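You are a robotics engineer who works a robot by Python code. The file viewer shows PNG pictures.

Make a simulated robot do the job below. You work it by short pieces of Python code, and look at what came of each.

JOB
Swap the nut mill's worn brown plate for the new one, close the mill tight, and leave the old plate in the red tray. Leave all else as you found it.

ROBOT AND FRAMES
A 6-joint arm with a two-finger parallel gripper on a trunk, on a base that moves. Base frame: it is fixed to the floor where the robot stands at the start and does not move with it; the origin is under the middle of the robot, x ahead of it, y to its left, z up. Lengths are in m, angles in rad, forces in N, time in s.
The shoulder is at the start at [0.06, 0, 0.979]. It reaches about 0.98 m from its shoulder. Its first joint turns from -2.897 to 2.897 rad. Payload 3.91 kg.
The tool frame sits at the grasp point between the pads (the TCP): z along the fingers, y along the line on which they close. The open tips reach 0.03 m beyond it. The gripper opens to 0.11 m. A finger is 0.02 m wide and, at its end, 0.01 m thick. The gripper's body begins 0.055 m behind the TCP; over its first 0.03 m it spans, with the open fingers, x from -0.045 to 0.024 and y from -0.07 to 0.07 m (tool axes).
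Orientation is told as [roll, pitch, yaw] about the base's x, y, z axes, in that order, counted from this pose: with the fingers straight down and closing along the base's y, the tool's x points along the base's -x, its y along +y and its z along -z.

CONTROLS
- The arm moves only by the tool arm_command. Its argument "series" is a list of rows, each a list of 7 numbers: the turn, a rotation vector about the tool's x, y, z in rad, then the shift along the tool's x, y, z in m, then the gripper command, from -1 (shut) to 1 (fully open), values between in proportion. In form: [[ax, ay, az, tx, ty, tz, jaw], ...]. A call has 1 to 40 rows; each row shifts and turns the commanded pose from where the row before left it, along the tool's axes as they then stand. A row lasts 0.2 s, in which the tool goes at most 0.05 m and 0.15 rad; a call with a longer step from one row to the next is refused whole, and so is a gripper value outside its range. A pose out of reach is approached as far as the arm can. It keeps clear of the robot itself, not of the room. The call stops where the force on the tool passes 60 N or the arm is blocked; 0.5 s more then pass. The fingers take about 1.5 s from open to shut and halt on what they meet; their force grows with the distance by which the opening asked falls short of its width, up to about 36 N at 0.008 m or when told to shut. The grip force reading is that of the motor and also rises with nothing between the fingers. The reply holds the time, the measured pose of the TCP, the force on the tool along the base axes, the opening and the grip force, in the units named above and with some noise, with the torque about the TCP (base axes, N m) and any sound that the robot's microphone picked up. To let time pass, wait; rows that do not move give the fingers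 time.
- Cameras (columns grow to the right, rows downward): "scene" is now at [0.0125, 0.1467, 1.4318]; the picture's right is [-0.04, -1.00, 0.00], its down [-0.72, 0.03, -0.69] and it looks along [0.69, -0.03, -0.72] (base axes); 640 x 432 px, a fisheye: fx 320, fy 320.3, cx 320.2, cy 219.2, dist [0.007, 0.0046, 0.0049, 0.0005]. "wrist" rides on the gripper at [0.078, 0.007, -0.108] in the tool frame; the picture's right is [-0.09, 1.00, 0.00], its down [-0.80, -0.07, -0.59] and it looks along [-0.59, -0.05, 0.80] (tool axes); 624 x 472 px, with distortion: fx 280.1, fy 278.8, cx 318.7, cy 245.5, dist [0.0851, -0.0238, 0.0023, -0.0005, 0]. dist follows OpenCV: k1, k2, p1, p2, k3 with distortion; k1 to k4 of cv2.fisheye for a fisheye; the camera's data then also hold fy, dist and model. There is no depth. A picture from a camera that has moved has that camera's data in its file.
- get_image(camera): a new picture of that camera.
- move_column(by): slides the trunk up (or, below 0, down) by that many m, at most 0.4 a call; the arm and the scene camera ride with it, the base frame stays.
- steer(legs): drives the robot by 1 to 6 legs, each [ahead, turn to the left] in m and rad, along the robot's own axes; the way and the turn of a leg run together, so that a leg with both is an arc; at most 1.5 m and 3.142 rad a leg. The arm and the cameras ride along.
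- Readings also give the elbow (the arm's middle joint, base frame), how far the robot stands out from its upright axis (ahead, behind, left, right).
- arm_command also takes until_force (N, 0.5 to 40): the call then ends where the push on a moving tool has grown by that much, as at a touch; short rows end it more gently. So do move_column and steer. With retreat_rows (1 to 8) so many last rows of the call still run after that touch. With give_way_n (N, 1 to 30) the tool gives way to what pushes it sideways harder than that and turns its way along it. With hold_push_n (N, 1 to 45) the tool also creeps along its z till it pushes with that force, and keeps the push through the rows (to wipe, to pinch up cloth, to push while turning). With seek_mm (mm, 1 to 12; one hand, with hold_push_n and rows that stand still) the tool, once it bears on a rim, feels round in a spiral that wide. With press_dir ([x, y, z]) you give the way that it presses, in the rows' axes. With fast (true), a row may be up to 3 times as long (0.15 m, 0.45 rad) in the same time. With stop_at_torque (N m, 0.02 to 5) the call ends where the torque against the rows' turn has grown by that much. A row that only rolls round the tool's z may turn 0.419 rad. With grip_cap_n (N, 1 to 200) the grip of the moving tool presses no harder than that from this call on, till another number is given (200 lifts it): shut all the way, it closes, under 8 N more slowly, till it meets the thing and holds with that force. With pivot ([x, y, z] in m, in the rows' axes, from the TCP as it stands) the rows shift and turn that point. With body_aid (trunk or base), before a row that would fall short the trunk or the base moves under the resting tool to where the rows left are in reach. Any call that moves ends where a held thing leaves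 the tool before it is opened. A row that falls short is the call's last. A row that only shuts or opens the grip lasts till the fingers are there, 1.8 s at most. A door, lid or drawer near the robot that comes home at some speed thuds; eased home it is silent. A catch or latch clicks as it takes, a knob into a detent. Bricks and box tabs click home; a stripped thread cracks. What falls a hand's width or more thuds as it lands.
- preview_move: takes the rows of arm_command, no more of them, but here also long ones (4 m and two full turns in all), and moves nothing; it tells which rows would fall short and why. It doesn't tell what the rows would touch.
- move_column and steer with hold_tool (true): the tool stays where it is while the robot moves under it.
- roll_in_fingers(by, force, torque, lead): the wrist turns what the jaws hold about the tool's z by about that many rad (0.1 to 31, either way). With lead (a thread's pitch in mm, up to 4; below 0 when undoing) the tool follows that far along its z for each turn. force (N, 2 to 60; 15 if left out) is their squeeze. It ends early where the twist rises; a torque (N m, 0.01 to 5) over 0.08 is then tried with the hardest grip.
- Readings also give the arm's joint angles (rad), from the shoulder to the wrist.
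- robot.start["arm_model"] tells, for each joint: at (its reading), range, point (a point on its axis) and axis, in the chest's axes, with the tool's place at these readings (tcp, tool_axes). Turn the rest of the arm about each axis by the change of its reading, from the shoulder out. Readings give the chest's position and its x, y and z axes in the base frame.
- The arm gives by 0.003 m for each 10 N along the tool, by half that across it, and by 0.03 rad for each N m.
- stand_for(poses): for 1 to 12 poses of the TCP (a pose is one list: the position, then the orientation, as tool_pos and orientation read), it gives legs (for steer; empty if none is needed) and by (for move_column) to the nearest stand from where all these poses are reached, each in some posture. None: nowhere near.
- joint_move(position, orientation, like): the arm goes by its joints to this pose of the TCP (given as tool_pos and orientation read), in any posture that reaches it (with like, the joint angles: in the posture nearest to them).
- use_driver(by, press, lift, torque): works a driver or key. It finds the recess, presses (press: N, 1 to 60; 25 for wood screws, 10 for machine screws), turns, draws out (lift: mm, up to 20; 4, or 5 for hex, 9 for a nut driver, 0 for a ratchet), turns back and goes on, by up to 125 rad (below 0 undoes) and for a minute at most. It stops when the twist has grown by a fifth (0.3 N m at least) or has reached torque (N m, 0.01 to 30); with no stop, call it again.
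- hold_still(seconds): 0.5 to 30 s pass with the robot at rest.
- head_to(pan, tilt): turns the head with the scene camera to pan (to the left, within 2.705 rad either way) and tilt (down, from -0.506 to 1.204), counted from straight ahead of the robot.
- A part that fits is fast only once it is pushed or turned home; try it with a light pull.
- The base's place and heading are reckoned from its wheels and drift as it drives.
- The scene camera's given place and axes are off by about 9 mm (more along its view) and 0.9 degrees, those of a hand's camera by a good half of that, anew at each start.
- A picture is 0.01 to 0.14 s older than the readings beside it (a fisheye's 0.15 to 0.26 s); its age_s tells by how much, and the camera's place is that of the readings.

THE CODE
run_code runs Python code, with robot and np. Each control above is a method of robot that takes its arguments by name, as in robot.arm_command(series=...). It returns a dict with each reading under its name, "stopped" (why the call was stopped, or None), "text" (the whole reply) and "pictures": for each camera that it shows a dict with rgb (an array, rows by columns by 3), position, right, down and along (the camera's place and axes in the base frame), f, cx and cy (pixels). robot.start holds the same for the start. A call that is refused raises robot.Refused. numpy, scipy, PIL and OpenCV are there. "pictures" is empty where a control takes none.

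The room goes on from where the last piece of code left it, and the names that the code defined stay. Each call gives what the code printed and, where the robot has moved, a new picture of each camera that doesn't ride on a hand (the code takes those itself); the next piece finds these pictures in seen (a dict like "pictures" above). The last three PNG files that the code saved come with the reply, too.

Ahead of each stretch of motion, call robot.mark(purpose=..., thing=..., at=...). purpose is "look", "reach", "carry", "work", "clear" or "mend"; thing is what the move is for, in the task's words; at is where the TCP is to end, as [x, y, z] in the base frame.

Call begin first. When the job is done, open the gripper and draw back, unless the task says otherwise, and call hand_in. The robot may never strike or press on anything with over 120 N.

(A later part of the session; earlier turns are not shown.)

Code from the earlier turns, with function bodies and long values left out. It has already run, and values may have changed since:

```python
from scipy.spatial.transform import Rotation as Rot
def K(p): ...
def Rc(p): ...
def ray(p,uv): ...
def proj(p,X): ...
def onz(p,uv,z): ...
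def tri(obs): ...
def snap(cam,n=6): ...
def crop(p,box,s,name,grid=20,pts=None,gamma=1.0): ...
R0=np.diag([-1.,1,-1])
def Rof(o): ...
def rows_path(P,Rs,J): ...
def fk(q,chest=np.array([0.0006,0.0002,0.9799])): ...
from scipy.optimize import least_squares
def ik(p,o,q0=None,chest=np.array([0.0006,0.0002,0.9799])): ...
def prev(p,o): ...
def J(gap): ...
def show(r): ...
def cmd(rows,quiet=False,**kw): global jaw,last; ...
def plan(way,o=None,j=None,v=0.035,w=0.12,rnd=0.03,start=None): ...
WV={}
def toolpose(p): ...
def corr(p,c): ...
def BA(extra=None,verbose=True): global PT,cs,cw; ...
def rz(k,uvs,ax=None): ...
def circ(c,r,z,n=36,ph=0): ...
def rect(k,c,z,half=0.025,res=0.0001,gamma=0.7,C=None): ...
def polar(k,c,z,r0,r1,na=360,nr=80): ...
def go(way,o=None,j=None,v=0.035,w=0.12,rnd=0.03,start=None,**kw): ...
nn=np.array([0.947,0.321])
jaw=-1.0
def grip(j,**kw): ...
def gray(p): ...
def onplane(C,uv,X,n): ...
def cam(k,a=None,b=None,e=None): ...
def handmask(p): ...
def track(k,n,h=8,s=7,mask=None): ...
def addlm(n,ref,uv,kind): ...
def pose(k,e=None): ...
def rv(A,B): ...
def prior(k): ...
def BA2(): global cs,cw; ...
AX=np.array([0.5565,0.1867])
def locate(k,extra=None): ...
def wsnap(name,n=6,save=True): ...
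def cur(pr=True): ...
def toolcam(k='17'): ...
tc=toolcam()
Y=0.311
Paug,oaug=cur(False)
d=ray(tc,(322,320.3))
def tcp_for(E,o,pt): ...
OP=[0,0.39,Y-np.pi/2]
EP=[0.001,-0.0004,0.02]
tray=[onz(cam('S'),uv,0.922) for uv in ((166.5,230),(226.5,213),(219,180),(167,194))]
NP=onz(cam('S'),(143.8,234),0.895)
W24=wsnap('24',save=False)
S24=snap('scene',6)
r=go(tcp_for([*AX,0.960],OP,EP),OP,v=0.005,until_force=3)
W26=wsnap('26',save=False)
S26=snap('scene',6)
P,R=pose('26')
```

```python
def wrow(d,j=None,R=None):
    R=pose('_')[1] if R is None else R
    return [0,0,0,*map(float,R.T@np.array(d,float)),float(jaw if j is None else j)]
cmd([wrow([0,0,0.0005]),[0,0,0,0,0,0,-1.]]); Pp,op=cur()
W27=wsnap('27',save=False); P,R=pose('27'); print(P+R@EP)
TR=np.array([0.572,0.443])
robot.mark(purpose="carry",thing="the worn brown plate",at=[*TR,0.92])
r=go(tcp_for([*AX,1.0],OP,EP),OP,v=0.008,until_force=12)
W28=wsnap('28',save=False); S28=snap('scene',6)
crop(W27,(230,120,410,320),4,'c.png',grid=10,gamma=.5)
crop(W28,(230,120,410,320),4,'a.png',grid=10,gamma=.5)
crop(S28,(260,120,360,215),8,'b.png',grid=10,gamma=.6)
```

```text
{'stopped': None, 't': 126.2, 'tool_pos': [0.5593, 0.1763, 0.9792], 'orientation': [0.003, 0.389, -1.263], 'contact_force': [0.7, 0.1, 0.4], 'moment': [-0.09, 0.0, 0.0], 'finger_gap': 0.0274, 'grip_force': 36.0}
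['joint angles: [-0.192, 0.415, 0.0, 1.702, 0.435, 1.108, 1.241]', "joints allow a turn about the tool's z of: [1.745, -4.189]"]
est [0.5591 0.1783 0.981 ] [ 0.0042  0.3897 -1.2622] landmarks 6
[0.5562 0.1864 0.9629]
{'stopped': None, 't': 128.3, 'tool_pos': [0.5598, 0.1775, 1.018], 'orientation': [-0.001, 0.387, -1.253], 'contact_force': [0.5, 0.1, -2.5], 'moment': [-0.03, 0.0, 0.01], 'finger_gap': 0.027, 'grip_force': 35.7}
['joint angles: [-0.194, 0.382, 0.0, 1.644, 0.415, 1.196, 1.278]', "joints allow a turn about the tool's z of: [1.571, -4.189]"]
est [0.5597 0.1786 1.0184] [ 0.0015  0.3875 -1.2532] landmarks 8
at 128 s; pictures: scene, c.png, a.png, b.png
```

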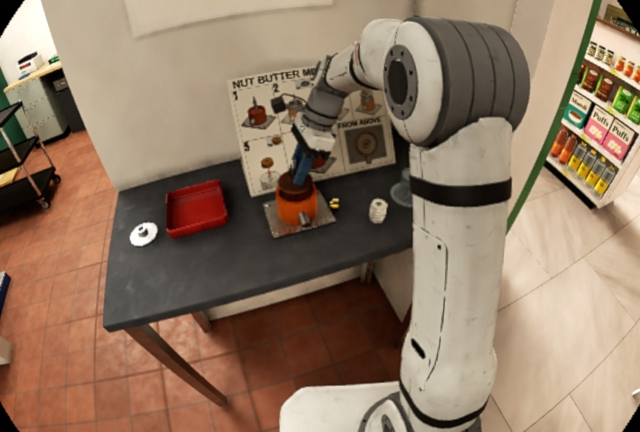

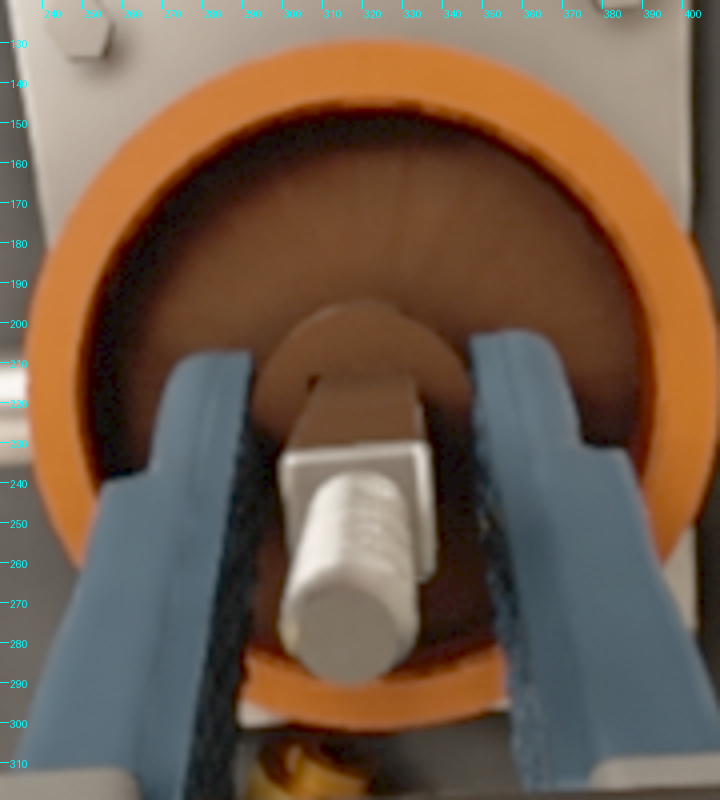

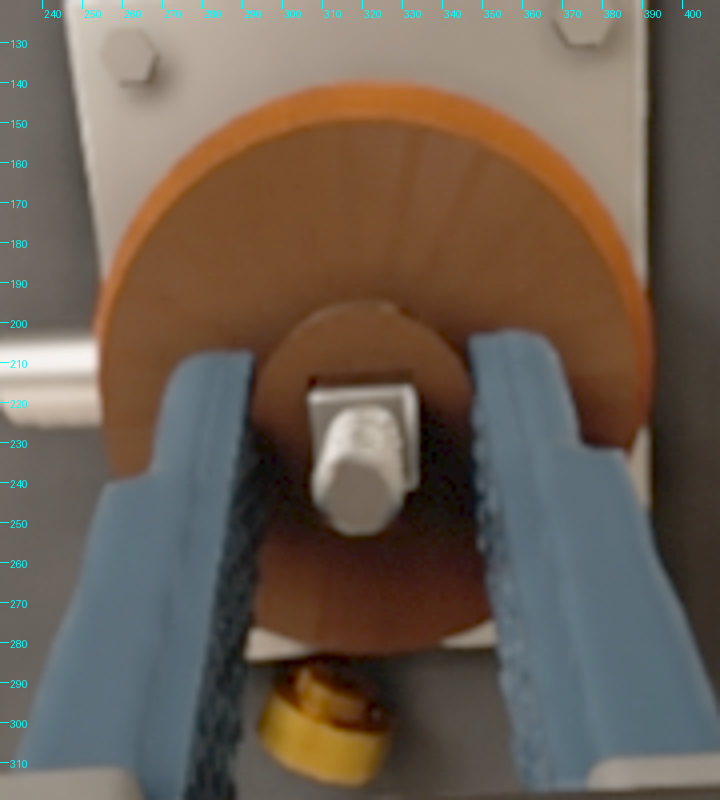

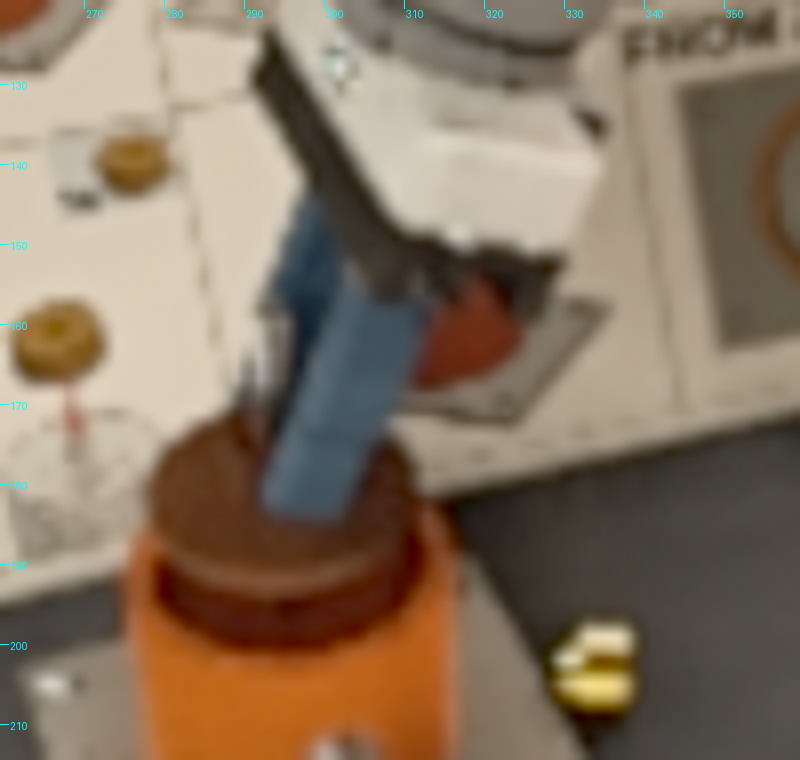

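```python
r=go(tcp_for([*AX,1.08],OP,EP),OP,v=0.014)
W29=wsnap('29',save=False); crop(W29,(230,120,410,320),4,'a.png',grid=10,gamma=.5)
if not r['stopped'] and r['finger_gap']>0.0265:
    r=go([tcp_for([*TR,1.08],OP,EP),tcp_for([*TR,0.935],OP,EP)],OP,rnd=0.09,v=0.028)
W30=wsnap('30')
```

```text
{'stopped': None, 't': 130.4, 'tool_pos': [0.5599, 0.1762, 1.0954], 'orientation': [-0.009, 0.388, -1.268], 'contact_force': [0.1, -0.7, -2.7], 'moment': [-0.04, -0.04, -0.01], 'finger_gap': 0.027, 'grip_force': 36.0}
['joint angles: [-0.194, 0.335, 0.0, 1.497, 0.391, 1.377, 1.37]', "joints allow a turn about the tool's z of: [1.571, -4.363]"]
est [0.5608 0.1791 1.0965] [-0.0075  0.3872 -1.2662] landmarks 10
{'stopped': None, 't': 134.5, 'tool_pos': [0.574, 0.4328, 0.9542], 'orientation': [0.003, 0.389, -1.255], 'contact_force': [0.2, -0.1, -3.8], 'moment': [-0.05, -0.02, 0.01], 'finger_gap': 0.027, 'grip_force': 36.2}
['joint angles: [-0.59, 0.719, 0.0, 1.258, 0.422, 1.091, 1.662]', "joints allow a turn about the tool's z of: [1.222, -4.538]"]
est [0.575  0.4337 0.9549] [ 0.0021  0.3887 -1.2547] landmarks 0
at 134 s; pictures: scene, a.png, w.png
```

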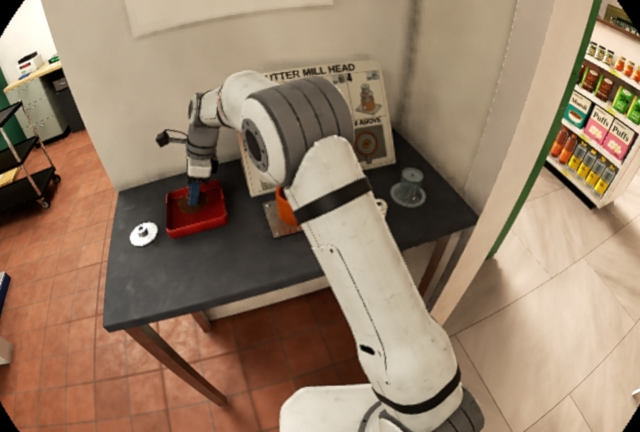

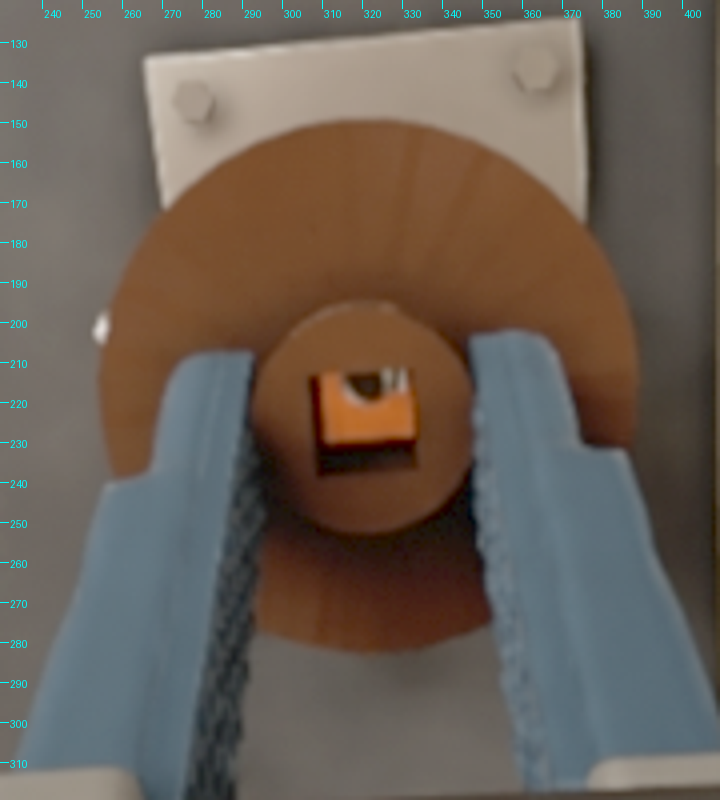

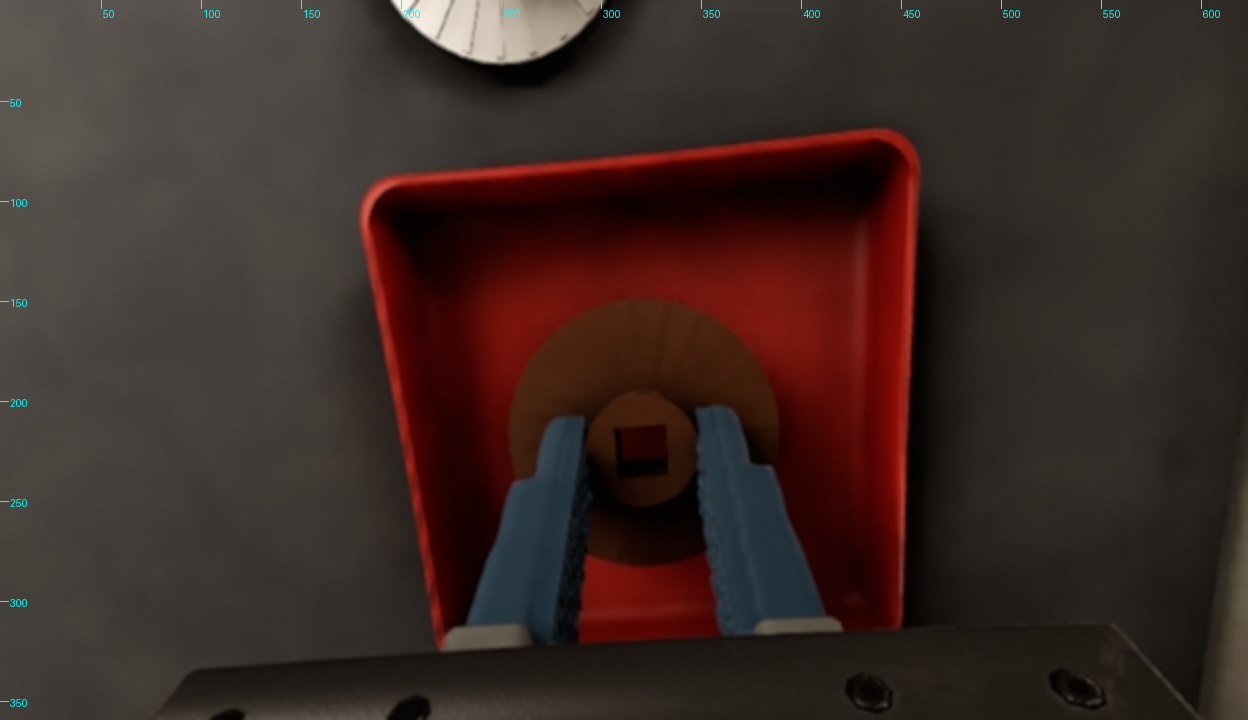

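```python
P,R=pose('30'); E=P+R@EP
r=go(tcp_for([E[0],E[1],0.892],OP,EP),OP,v=0.005,until_force=3)
P,R=pose('_'); E=P+R@EP; print('E',E)
if r['stopped']:
    robot.mark(purpose="clear",thing="the worn brown plate",at=[P[0],P[1],0.98])
    grip(J(0.046),quiet=True)
    robot.mark(purpose="reach",thing="the new plate",at=list(map(float,tcp_for([NP[0],NP[1],0.901],OP,EP))))
    go([tcp_for([E[0],E[1],0.965],OP,EP),tcp_for([NP[0]+0.012,NP[1]-0.022,0.96],OP,EP)],OP,rnd=0.03,v=0.03)
    W31=wsnap('31')
    uv=proj(cam('31'),[NP[0],NP[1],0.9]).astype(int); crop(W31,(uv[0]-70,uv[1]-70,uv[0]+70,uv[1]+70),7,'a.png',grid=10)
```

```text
{'stopped': "stopped in row 10: the force on the tool changed by as much as was asked; the commanded pose now lies on the row's line, as far along as the tool got", 't': 136.9, 'tool_pos': [0.5737, 0.4332, 0.924], 'orientation': [0.003, 0.394, -1.261], 'contact_force': [-0.3, -0.4, -2.1], 'moment': [-0.05, 0.02, 0.0], 'finger_gap': 0.027, 'grip_force': 36.2}
['joint angles: [-0.588, 0.744, 0.0, 1.302, 0.447, 1.026, 1.63]', "joints allow a turn about the tool's z of: [1.396, -4.538]", "stopped in row 10: the force on the tool changed by as much as was asked; the commanded pose now lies on the row's line, as far along as the tool got"]
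est [0.5743 0.4333 0.9244] [ 0.0025  0.3946 -1.262 ] landmarks 0
E [0.5713 0.4414 0.9063]
{'stopped': None, 't': 139.4, 'tool_pos': [0.5083, 0.5463, 0.9754], 'orientation': [0.002, 0.391, -1.261], 'contact_force': [-0.3, 0.1, -0.4], 'moment': [0.0, -0.03, 0.01], 'finger_gap': 0.0461, 'grip_force': 0.0}
['joint angles: [-0.784, 0.759, 0.0, 1.122, 0.389, 1.103, 1.897]', "joints allow a turn about the tool's z of: [1.047, -4.887]"]
est [0.5096 0.546  0.9773] [ 0.0019  0.3914 -1.2623] landmarks 0
at 139 s; pictures: scene, w.png, a.png
```

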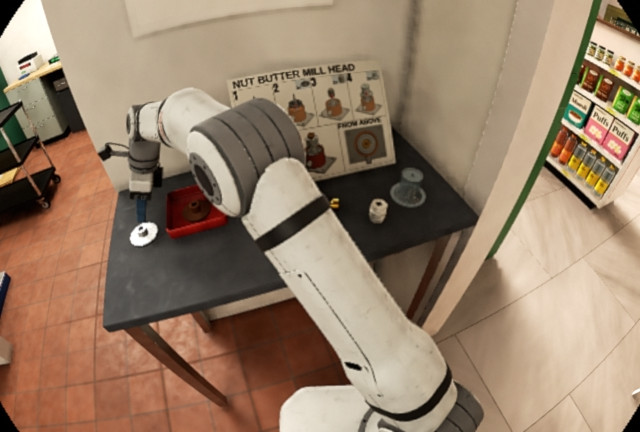

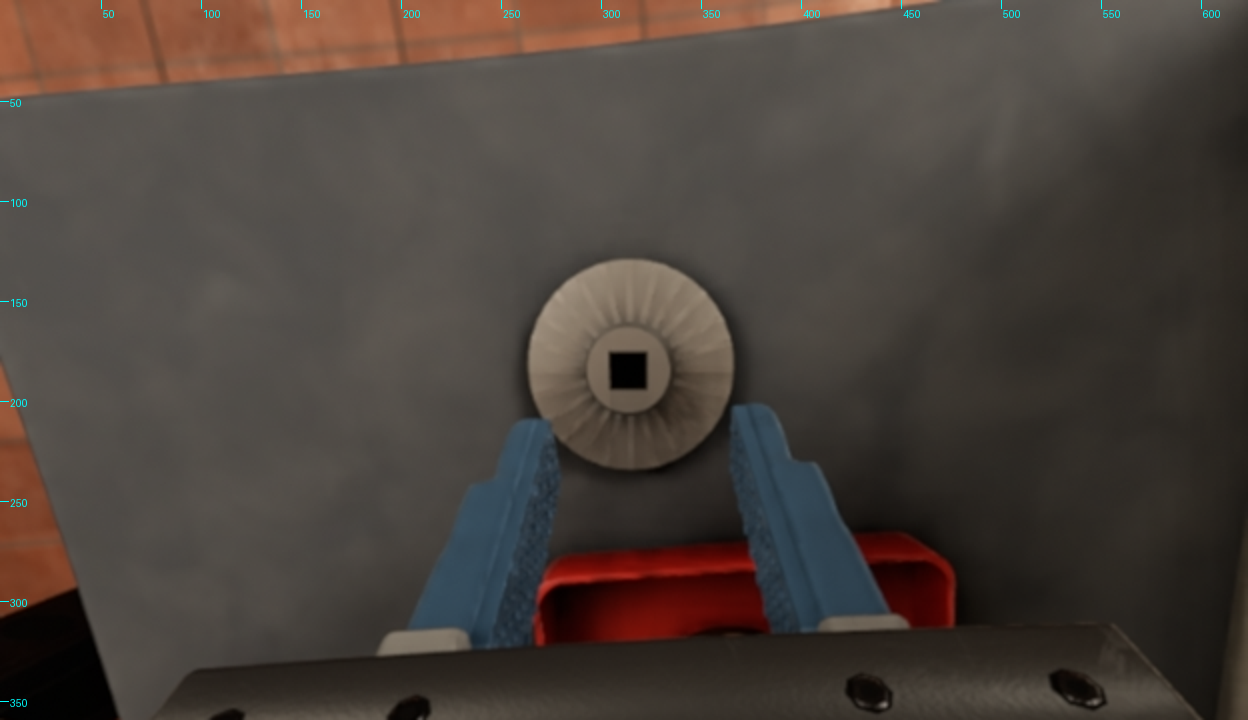

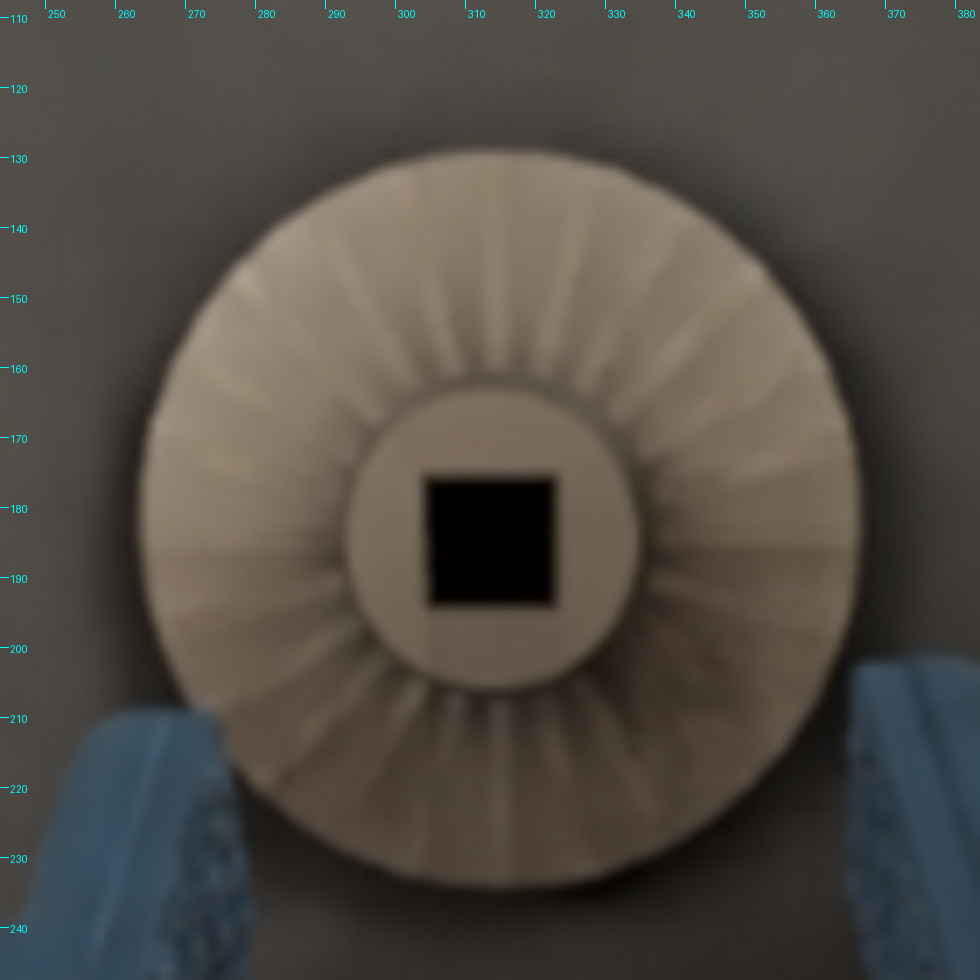

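```python
def edges(C,X,N,half=0.0012,n=41,sign=0):
    s=np.linspace(-half,half,n); Pp_=X[:,None,:]+s[None,:,None]*N[:,None,:]
    uv=proj(C,Pp_.reshape(-1,3)).reshape(len(X),n,2)
    from scipy.ndimage import map_coordinates
    im=np.stack([map_coordinates(C['rgb'][...,c].astype(float),[uv[...,1],uv[...,0]],order=3) for c in range(3)],-1)
    g=np.gradient(im,axis=1); g=np.linalg.norm(g,axis=2) if sign==0 else sign*g.sum(2)
    i=g.argmax(1); return uv[np.arange(len(X)),i],(i>0)&(i<n-1)
def fitcirc(k,c,r,z,half=0.0015,sel=None):
    C=cam(k); m=handmask(WV[k])
    for it in range(2):
        X=circ(c,r,z,90); N=(X-np.r_[c[:2],z])/r; uv,ok=edges(C,X,N,half)
        ok&=m[np.clip(uv[:,1].astype(int),0,471),np.clip(uv[:,0].astype(int),0,623)]==0
        if sel is not None: ok&=sel(N)
        V=onz(C,uv[ok],z)[:,:2]; s=least_squares(lambda x:np.linalg.norm(V-x[:2],axis=1)-x[2],[c[0],c[1],r],loss='soft_l1',f_scale=1e-4,x_scale=1e-3,gtol=1e-14); c,r=s.x[:2],s.x[2]
    return s.x,ok.sum(),np.median(np.abs(s.fun))*1e3
def fitsq(k,c,a,z,w=0.013,sign=1,sides=(0,1,2,3),half=0.001):
    C=cam(k)
    for it in range(2):
        X=[];N=[];I=[]
        for i in sides:
            n_=np.array([np.cos(a+i*np.pi/2),np.sin(a+i*np.pi/2),0]);t_=np.array([-n_[1],n_[0],0])
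            for s in np.linspace(-.38,.38,12): X.append(np.r_[c[:2],z]+n_*w/2+t_*s*w);N.append(n_);I.append(i)
        uv,ok=edges(C,np.array(X),np.array(N),half,sign=sign); V=onz(C,uv[ok],z)[:,:2]; I=np.array(I)[ok]
        s=least_squares(lambda x:(V[:,0]-x[0])*np.cos(x[2]+I*np.pi/2)+(V[:,1]-x[1])*np.sin(x[2]+I*np.pi/2)-x[3]/2,[c[0],c[1],a,w],loss='soft_l1',f_scale=1e-4,x_scale=[1e-3,1e-3,.1,1e-3],gtol=1e-14); c,a,w=s.x[:2],s.x[2],s.x[3]
    return s.x,ok.sum(),np.median(np.abs(s.fun))*1e3
P,R=pose('29');E=P+R@EP;print(E,Rot.from_matrix(R@R0).as_euler('xyz'))
print(fitcirc('29',E,.037,E[2]-.0075),fitcirc('29',E,.0143,E[2]+.0116),fitsq('29',E,Y,E[2]+.0116,sides=(0,2,3),sign=0,half=.0006))
for z in (0.913,0.915,0.917):
    c=onz(cam('31'),(313.8,184.8),z)
    print(z,fitcirc('31',c,.037,z-.0191),fitcirc('31',c,.0143,z),fitsq('31',c,Y+.08,z))
```

```text
[0.5577 0.187  1.0784] [-0.0075  0.3872 -1.2662]
(array([0.5577, 0.1869, 0.0376]), np.int64(59), np.float64(0.05705110779095218)) (array([0.5578, 0.1873, 0.0142]), np.int64(54), np.float64(0.20149740434461436)) (array([0.5577, 0.187 , 0.3198, 0.0125]), np.int64(36), np.float64(0.055880616384243464))
0.913 (array([0.4968, 0.5706, 0.0382]), np.int64(84), np.float64(0.07039954679005644)) (array([0.4969, 0.5706, 0.0141]), np.int64(90), np.float64(0.07175428944224213)) (array([0.4968, 0.5705, 0.2427, 0.0122]), np.int64(48), np.float64(0.14684857213311192))
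0.915 (array([0.4968, 0.5706, 0.0378]), np.int64(84), np.float64(0.06886351957242909)) (array([0.497 , 0.5707, 0.014 ]), np.int64(90), np.float64(0.07210598801582913)) (array([0.4969, 0.5706, 0.243 , 0.0121]), np.int64(48), np.float64(0.1337527940609498))
0.917 (array([0.4969, 0.5707, 0.0374]), np.int64(84), np.float64(0.06804619444145815)) (array([0.497 , 0.5707, 0.0138]), np.int64(90), np.float64(0.06624440566998982)) (array([0.497 , 0.5707, 0.2419, 0.012 ]), np.int64(48), np.float64(0.13519014874307675))
at 139 s; pictures: none, as the robot has not moved
```

```python
NP=np.array([0.4969,0.5706]); ON=[0,0.39,0.2425-np.pi/2]
go([tcp_for([*NP,0.94],ON,EP),tcp_for([*NP,0.922],ON,EP)],ON,v=0.014)
W32=wsnap('32',save=False); P,R=pose('32'); print('E',P+R@EP)
for z in (0.914,0.916,0.918): print(z,fitcirc('32',NP,.0376,z-.0191),fitcirc('32',NP,.0143,z),fitsq('32',NP,.2425,z,w=.0125))
crop(W32,(230,120,410,320),4,'a.png',grid=10,gamma=.7)
```

```text
{'stopped': None, 't': 140.9, 'tool_pos': [0.499, 0.5613, 0.9387], 'orientation': [-0.007, 0.387, -1.328], 'contact_force': [-0.5, 0.3, 0.4], 'moment': [0.02, 0.0, 0.02], 'finger_gap': 0.0461, 'grip_force': 0.1}
['joint angles: [-0.813, 0.792, 0.0, 1.162, 0.389, 1.011, 1.962]', "joints allow a turn about the tool's z of: [1.047, -4.887]"]
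est [0.5    0.5611 0.9404] [-0.0067  0.3879 -1.3287] landmarks 0
E [0.4974 0.5692 0.9223]
0.914 (array([0.4968, 0.5698, 0.0379]), np.int64(62), np.float64(0.07109941044467633)) (array([0.4969, 0.5699, 0.0141]), np.int64(90), np.float64(0.06947027643450318)) (array([0.4969, 0.5698, 0.2355, 0.0124]), np.int64(48), np.float64(0.06199705844756867))
0.916 (array([0.4969, 0.5701, 0.0374]), np.int64(62), np.float64(0.06918958642181117)) (array([0.4969, 0.5702, 0.0139]), np.int64(90), np.float64(0.07281273322192872)) (array([0.4969, 0.5701, 0.2373, 0.0122]), np.int64(48), np.float64(0.05231062637435762))
0.918 (array([0.4969, 0.5704, 0.037 ]), np.int64(62), np.float64(0.06952825904810167)) (array([0.4969, 0.5705, 0.0138]), np.int64(90), np.float64(0.07141543237776382)) (array([0.4969, 0.5704, 0.2377, 0.012 ]), np.int64(48), np.float64(0.04588977794857743))
at 141 s; pictures: scene, a.png
```

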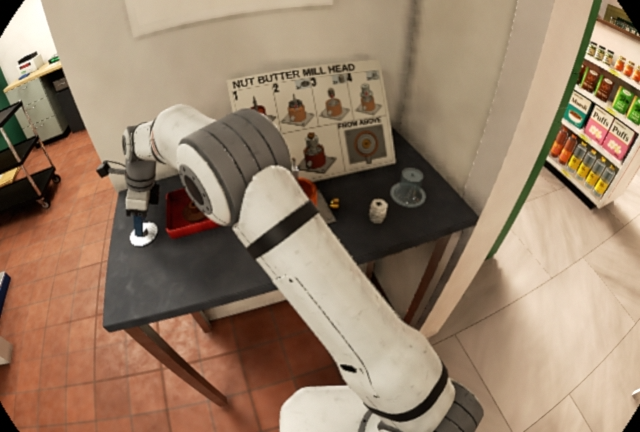

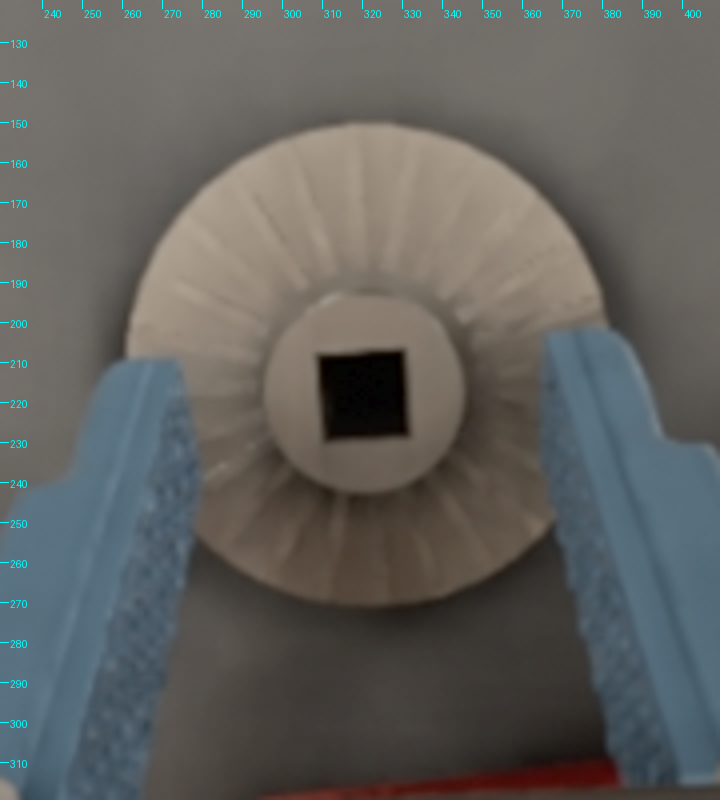

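```python
NP=np.array([0.4969,0.5700]); ON=[0,0.39,0.239-np.pi/2]
r=go(tcp_for([*NP,0.9036],ON,EP),ON,v=0.005,until_force=3)
P,R=pose('_');print('E',P+R@EP)
grip(-1)
W33=wsnap('33',save=False); P,R=pose('33'); E=P+R@EP; print('E',E)
for z in (0.914,0.916): print(z,fitcirc('33',NP,.0376,z-.0191),fitsq('33',E,.24,z,w=.0125))
crop(W33,(230,120,410,320),4,'a.png',grid=10,gamma=.7)
```

```text
{'stopped': None, 't': 142.5, 'tool_pos': [0.4986, 0.562, 0.9212], 'orientation': [0.003, 0.393, -1.324], 'contact_force': [0.8, -0.7, 0.5], 'moment': [0.01, 0.01, -0.03], 'finger_gap': 0.0461, 'grip_force': 0.1}
['joint angles: [-0.815, 0.803, 0.0, 1.196, 0.401, 0.958, 1.937]', "joints allow a turn about the tool's z of: [1.047, -4.887]"]
est [0.4999 0.5615 0.9218] [ 0.0048  0.3932 -1.3236] landmarks 0
E [0.4975 0.5697 0.9037]
{'stopped': None, 't': 143.3, 'tool_pos': [0.4988, 0.5621, 0.9209], 'orientation': [0.003, 0.392, -1.324], 'contact_force': [-0.4, -0.2, 0.3], 'moment': [-0.01, 0.04, -0.01], 'finger_gap': 0.0274, 'grip_force': 35.8}
['mean force: [-0.14, -0.01, 0.08]', 'joint angles: [-0.815, 0.805, 0.0, 1.196, 0.403, 0.958, 1.937]', "joints allow a turn about the tool's z of: [1.047, -4.887]"]
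E [0.4975 0.5699 0.903 ]
0.914 (array([0.4975, 0.5698, 0.0377]), np.int64(58), np.float64(0.01554633948868539)) (array([0.4975, 0.5698, 0.2262, 0.0124]), np.int64(48), np.float64(0.0467426323286068))
0.916 (array([0.4975, 0.5701, 0.0373]), np.int64(58), np.float64(0.007897012988523217)) (array([0.4975, 0.5701, 0.2254, 0.0122]), np.int64(48), np.float64(0.04799285831895341))
at 143 s; pictures: scene, a.png
```

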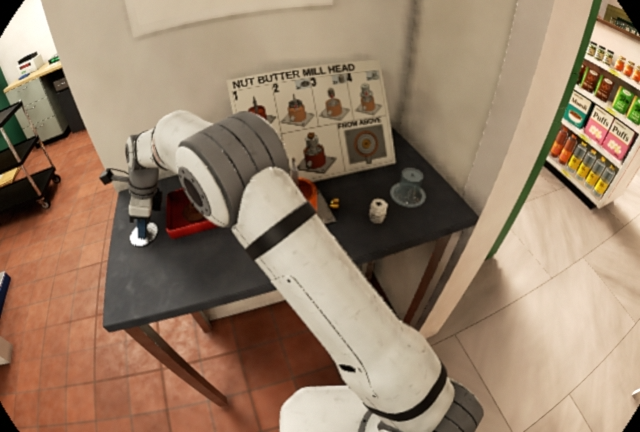

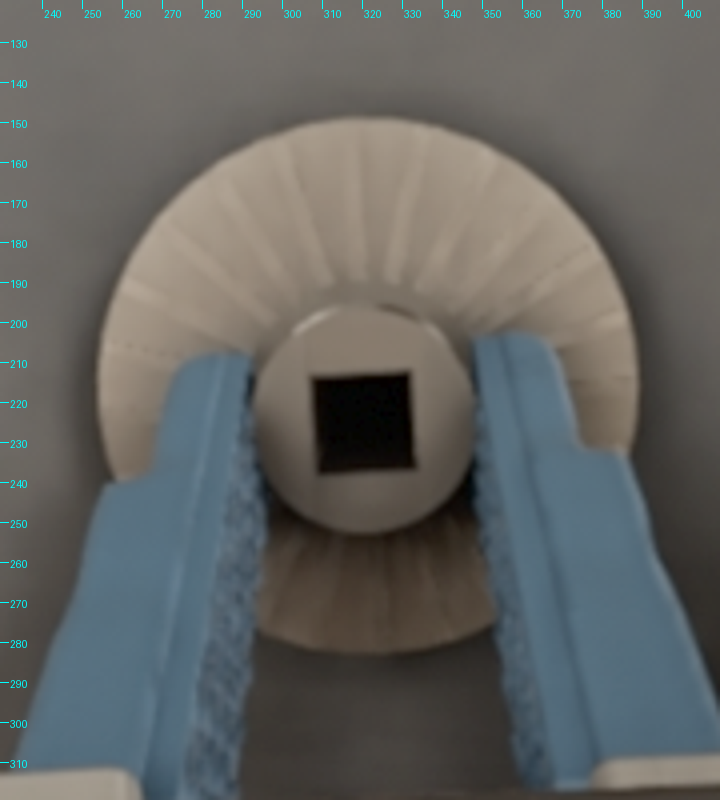

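```python
for k,pts in (('25',[(301,233.3),(337.5,230.3),(340,265)]),('24',[(302.7,226.7),(331.5,224.4),(333.6,252)]),('23',[(308.7,227),(332.3,226.2)])):
    V=onz(cam(k),pts,1.018); d=np.diff(V,axis=0); print(np.linalg.norm(d,axis=1),np.arctan2(d[:,1],d[:,0])%(np.pi/2))
print(np.arctan2(*(PT['pB']-PT['pA']+PT['pC']-PT['pD'])[[1,0]])-np.pi/2,np.arctan2(*(PT['pD']-PT['pA']+PT['pC']-PT['pB'])[[1,0]]))
OI=[0.003,0.392,Y+0.02-np.pi/2]
robot.mark(purpose="carry",thing="the new plate",at=list(map(float,tcp_for([*AX,0.963],OI,EP))))
r=go([tcp_for([*NP,1.0],OI,EP),tcp_for([0.53,0.36,1.095],OI,EP),tcp_for([*AX,1.095],OI,EP),tcp_for([*AX,1.072],OI,EP)],OI,rnd=0.06,v=0.028)
W34=wsnap('34',save=False); P,R=pose('34'); E=P+R@EP; print('E',E)
print(fitcirc('34',E,.0376,E[2]-.0075),fitsq('34',E,Y,E[2]+.0116,w=.0125,sign=0,half=.0006))
crop(W34,(280,185,360,265),11,'a.png',grid=10,gamma=.7,pts=proj(cam('34'),[PT['stud'],[E[0],E[1],1.0497]]))
```

```text
[0.0123 0.0123] [0.3178 0.3146]
[0.0123 0.0122] [0.3157 0.3143]
[0.0119] [0.2725]
0.3106463244429558 0.31109805642473903
{'stopped': None, 't': 148.6, 'tool_pos': [0.5581, 0.1779, 1.0915], 'orientation': [0.003, 0.388, -1.246], 'contact_force': [0.8, 0.1, -3.5], 'moment': [-0.05, -0.03, -0.02], 'finger_gap': 0.0272, 'grip_force': 36.4}
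['joint angles: [-0.197, 0.33, 0.0, 1.517, 0.394, 1.361, 1.347]', "joints allow a turn about the tool's z of: [1.571, -4.363]"]
est [0.5582 0.1807 1.0922] [ 0.0031  0.3881 -1.2447] landmarks 10
E [0.5551 0.1886 1.074 ]
(array([0.5552, 0.1885, 0.0376]), np.int64(55), np.float64(0.1421089713876736)) (array([0.5551, 0.1887, 0.3219, 0.0125]), np.int64(45), np.float64(0.08450922707504363))
at 149 s; pictures: scene, a.png
```

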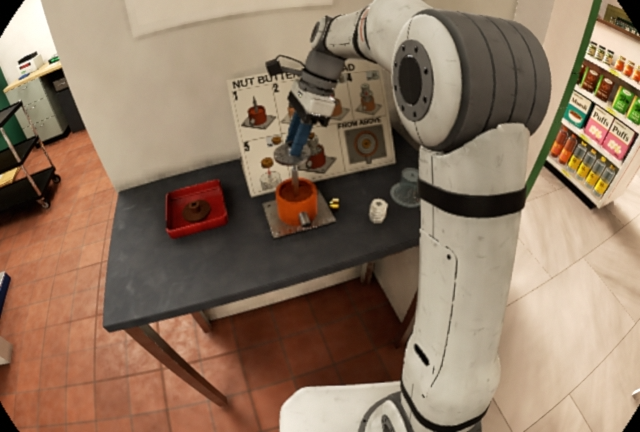

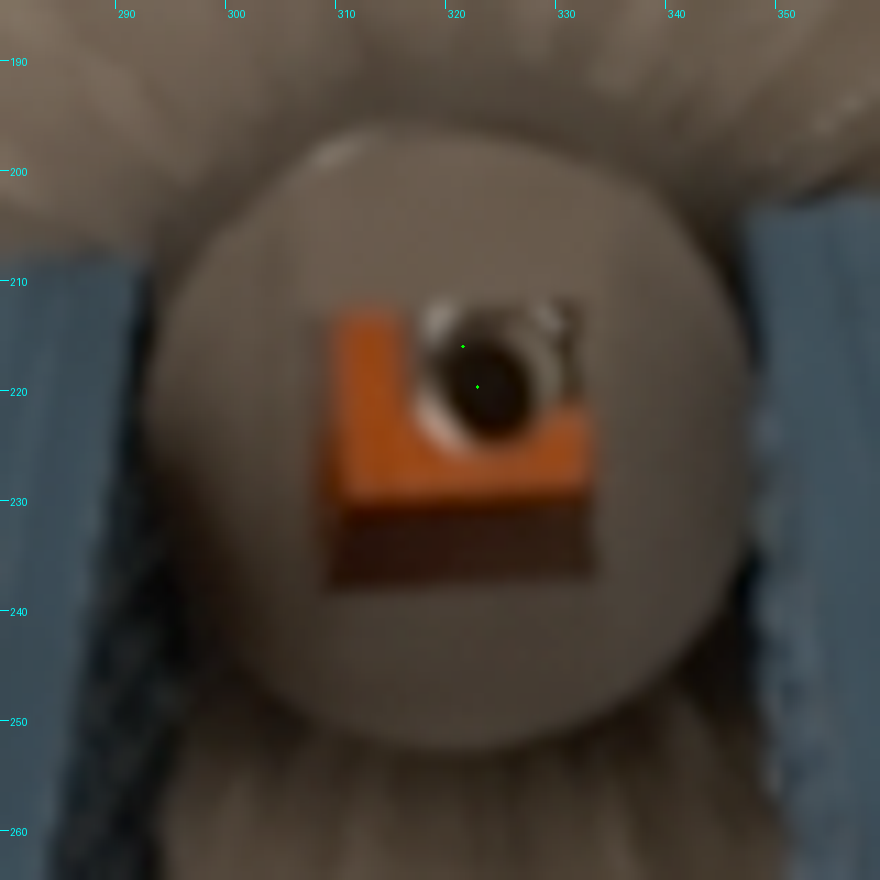

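```python
AXT=onz(cam('34'),(324.2,220.2),1.0497)[:2]; print(AXT, onz(cam('24'),(314.8,257.5),1.0497),onz(cam('25'),(317.8,279),1.0497))
OI=[0.003,0.391,-1.246]
r=go([tcp_for([*AXT,1.069],OI,EP),tcp_for([*AXT,1.040],OI,EP)],OI,v=0.006,rnd=0.003,until_force=3)
W35=wsnap('35',save=False); P,R=pose('35'); E=P+R@EP; print('E',E)
print(fitcirc('35',E,.0376,E[2]-.0075),fitsq('35',E,Y,E[2]+.0116,w=.0125,sign=1,half=.0006))
crop(W35,(280,185,360,265),11,'a.png',grid=10,gamma=.7,pts=proj(cam('35'),[[*AXT,1.0497],[E[0],E[1],1.0497]]))
```

```text
[0.5573 0.1865] [0.5573 0.1866 1.0497] [0.5571 0.1866 1.0497]
{'stopped': None, 't': 150.6, 'tool_pos': [0.5593, 0.1773, 1.0568], 'orientation': [0.004, 0.388, -1.244], 'contact_force': [-0.5, 0.6, -2.7], 'moment': [-0.04, 0.02, 0.02], 'finger_gap': 0.0272, 'grip_force': 36.1}
['joint angles: [-0.195, 0.353, 0.0, 1.574, 0.401, 1.286, 1.312]', "joints allow a turn about the tool's z of: [1.571, -4.189]"]
est [0.5602 0.1797 1.0592] [ 0.0044  0.3875 -1.2444] landmarks 10
E [0.5572 0.1877 1.0411]
(array([0.5573, 0.1876, 0.0375]), np.int64(57), np.float64(0.1385207066363428)) (array([0.5572, 0.1877, 0.3027, 0.0125]), np.int64(48), np.float64(0.060008521323414846))
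at 151 s; pictures: scene, a.png
```

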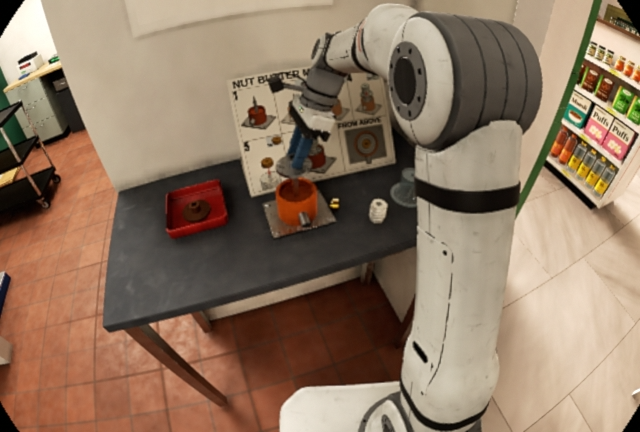

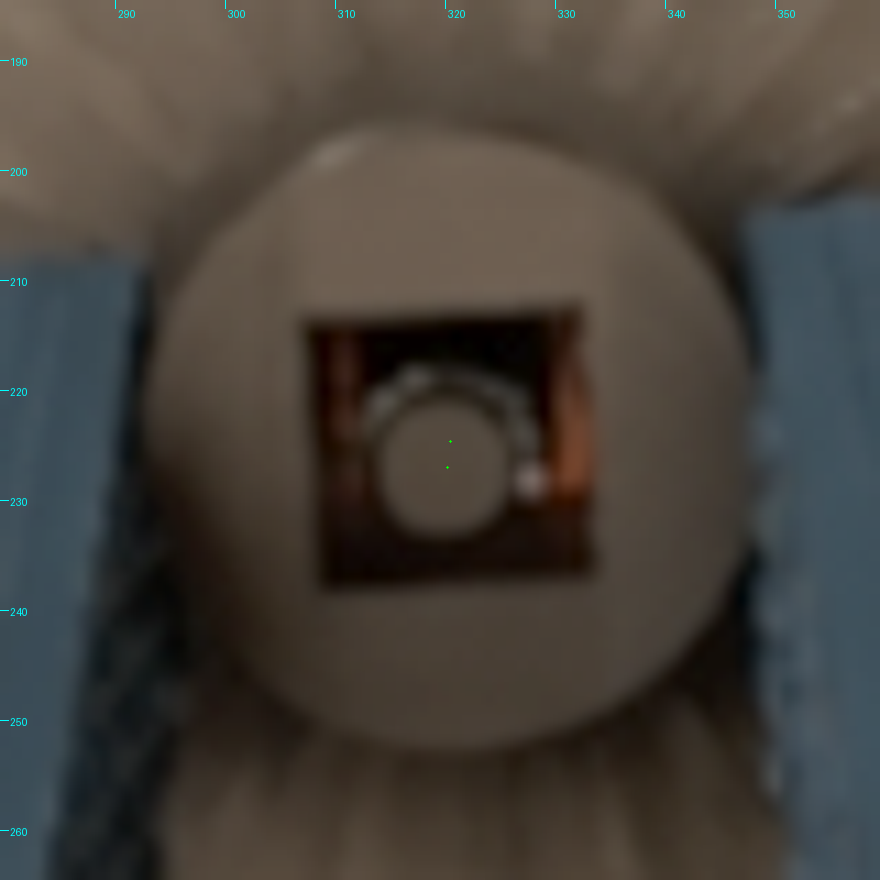

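```python
AXT=np.array([0.5571,0.1865]); OI=[0.004,0.390,-1.238]
r=go([tcp_for([*AXT,1.038],OI,EP),tcp_for([*AXT,1.012],OI,EP)],OI,v=0.004,rnd=0.002,until_force=5)
W36=wsnap('36',save=False); P,R=pose('36'); E=P+R@EP; print('E',E)
print(fitcirc('36',E,.0376,E[2]-.0075))
crop(W36,(280,185,360,265),11,'a.png',grid=10,gamma=.7,pts=proj(cam('36'),[[*AXT,1.0497],[E[0],E[1],1.0497]]))
```

```text
{'stopped': None, 't': 153.0, 'tool_pos': [0.5593, 0.1754, 1.0268], 'orientation': [-0.004, 0.397, -1.239], 'contact_force': [0.0, -0.3, -3.2], 'moment': [-0.07, -0.03, 0.0], 'finger_gap': 0.0272, 'grip_force': 35.5}
['joint angles: [-0.19, 0.379, 0.0, 1.62, 0.417, 1.234, 1.271]', "joints allow a turn about the tool's z of: [1.745, -4.189]"]
est [0.5598 0.1786 1.0298] [-0.0022  0.3979 -1.239 ] landmarks 8
E [0.5566 0.1867 1.0117]
(array([0.5566, 0.1867, 0.0376]), np.int64(54), np.float64(0.07992491862934825))
at 153 s; pictures: scene, a.png
```

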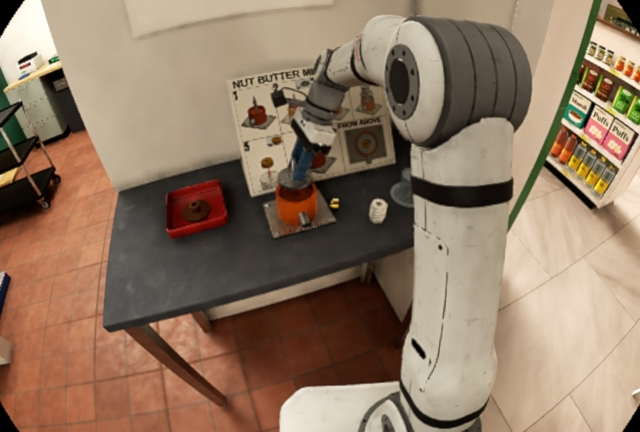

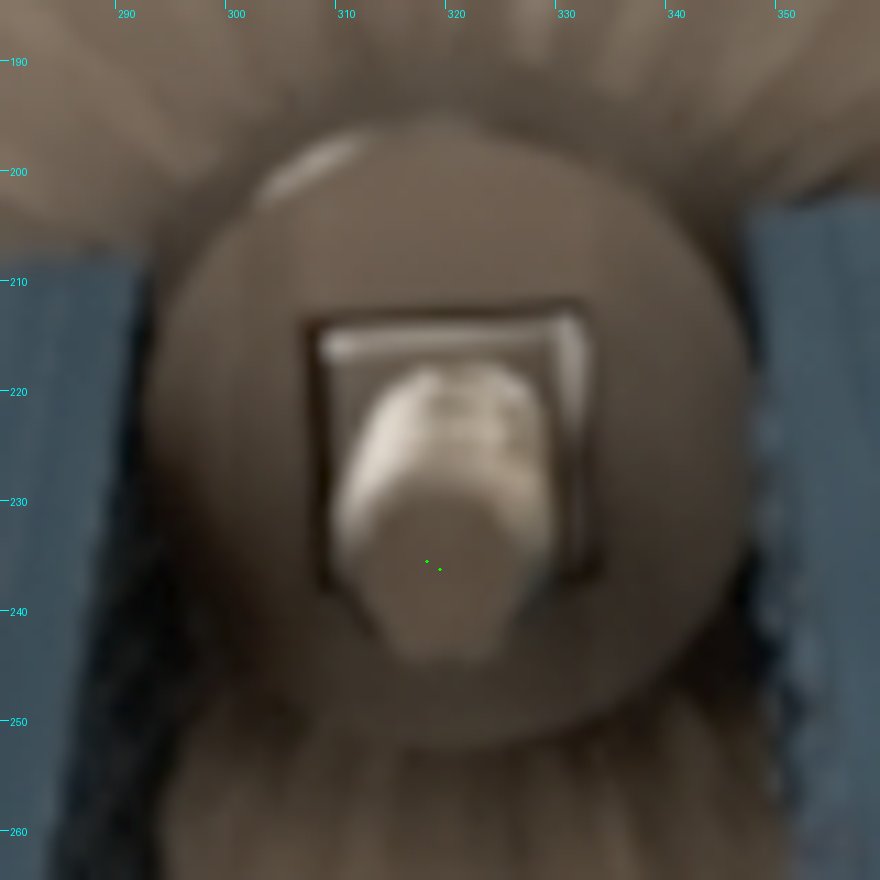

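```python
OI=[0.001,0.393,-1.239]
r=go(tcp_for([0.5566,0.1866,0.957],OI,EP),OI,v=0.005,until_force=7)
W37=wsnap('37',save=False); P,R=pose('37'); E=P+R@EP; print('E',E)
print(fitcirc('37',E,.0376,E[2]-.0075))
crop(W37,(230,120,410,320),4,'a.png',grid=10,gamma=.7)
```

```text
{'stopped': "stopped in row 15: the force on the tool changed by as much as was asked; the commanded pose now lies on the row's line, as far along as the tool got", 't': 156.5, 'tool_pos': [0.5601, 0.1763, 0.9811], 'orientation': [0.005, 0.392, -1.235], 'contact_force': [-0.5, 0.0, -1.8], 'moment': [-0.02, 0.03, 0.01], 'finger_gap': 0.0272, 'grip_force': 35.6}
['joint angles: [-0.19, 0.422, 0.0, 1.691, 0.436, 1.122, 1.218]', "joints allow a turn about the tool's z of: [1.745, -4.189]", "stopped in row 15: the force on the tool changed by as much as was asked; the commanded pose now lies on the row's line, as far along as the tool got"]
est [0.5604 0.1788 0.9815] [ 0.0052  0.3941 -1.2365] landmarks 5
E [0.5573 0.1868 0.9634]
(array([0.558, 0.188, 0.038]), np.int64(38), np.float64(0.4702118091077512))
at 156 s; pictures: scene, a.png
```

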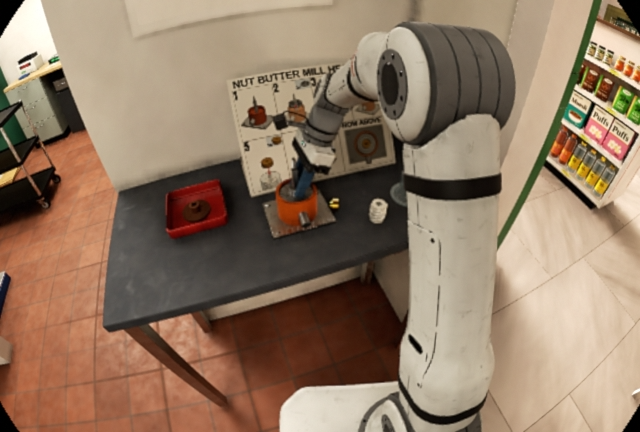

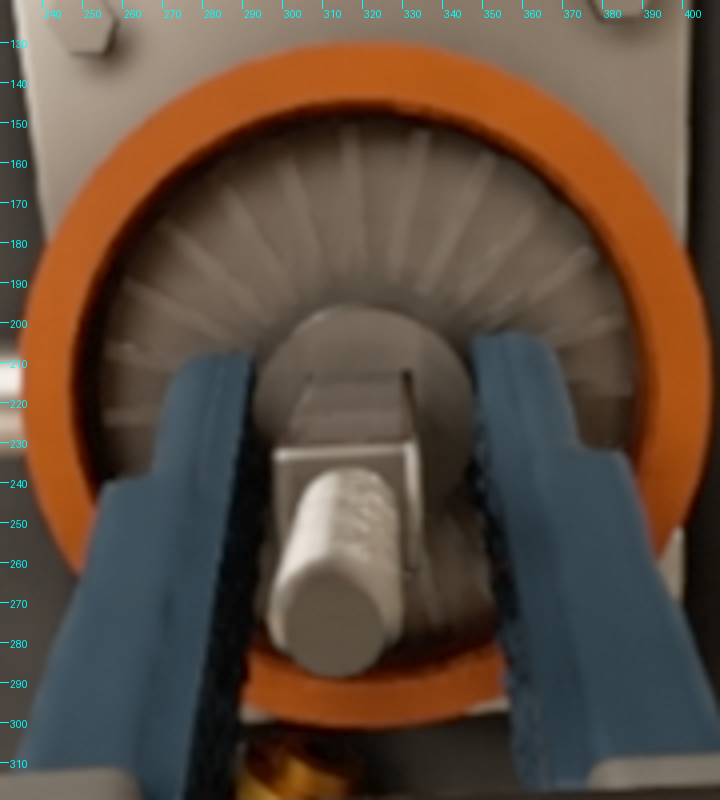

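```python
robot.mark(purpose="clear",thing="the new plate",at=list(map(float,tcp_for([*AX,1.06],OI,EP))))
grip(J(0.042),quiet=True); W38=wsnap('38',save=False)
P,o=cur(); P1=P+[0,0,0.085]
rows=plan([P1],o,start=(P,o),v=0.028)
for i in range(2,len(rows)): rows[i][6]=J(0.054)
cmd(rows,quiet=True)
robot.mark(purpose="reach",thing="the mill's feed screw",at=list(map(float,Paug)))
go([P1+[0,0,0.035],[Paug[0],Paug[1],1.09],[Paug[0],Paug[1],0.968]],[0,0,Y],rnd=0.05)
W39=wsnap('39'); 
print(Paug,fitcirc('39',Paug,.017,0.935,sel=lambda N:N[:,:2]@nn>0.2),fitsq('39',Paug,Y,0.935,w=.0127,sign=1,half=.0012))
crop(W39,(260,150,380,270),8,'a.png',grid=10,gamma=1,pts=proj(cam('39'),circ(Paug,.017,.935)))
```

```text
est [0.5594 0.1788 0.9814] [ 0.0055  0.3939 -1.2362] landmarks 6
{'stopped': None, 't': 162.5, 'tool_pos': [0.5341, -0.0022, 0.9666], 'orientation': [-0.005, 0.0, 0.307], 'contact_force': [0.2, -0.6, 0.6], 'moment': [0.0, 0.0, 0.02], 'finger_gap': 0.0543, 'grip_force': 0.1}
['joint angles: [0.005, 0.286, 0.0, 1.894, -0.002, 0.96, -0.311]', "joints allow a turn about the tool's z of: [3.316, -2.618]"]
est [ 0.5349 -0.0023  0.9674] [-0.0024 -0.0009  0.3063] landmarks 1
[0.5358 0.0004 0.9205] (array([ 0.5359, -0.0001,  0.0167]), np.int64(39), np.float64(0.019353741125226892)) (array([ 0.5361, -0.    ,  0.3114,  0.0123]), np.int64(48), np.float64(0.06444858193546807))
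at 162 s; pictures: scene, w.png, a.png
```

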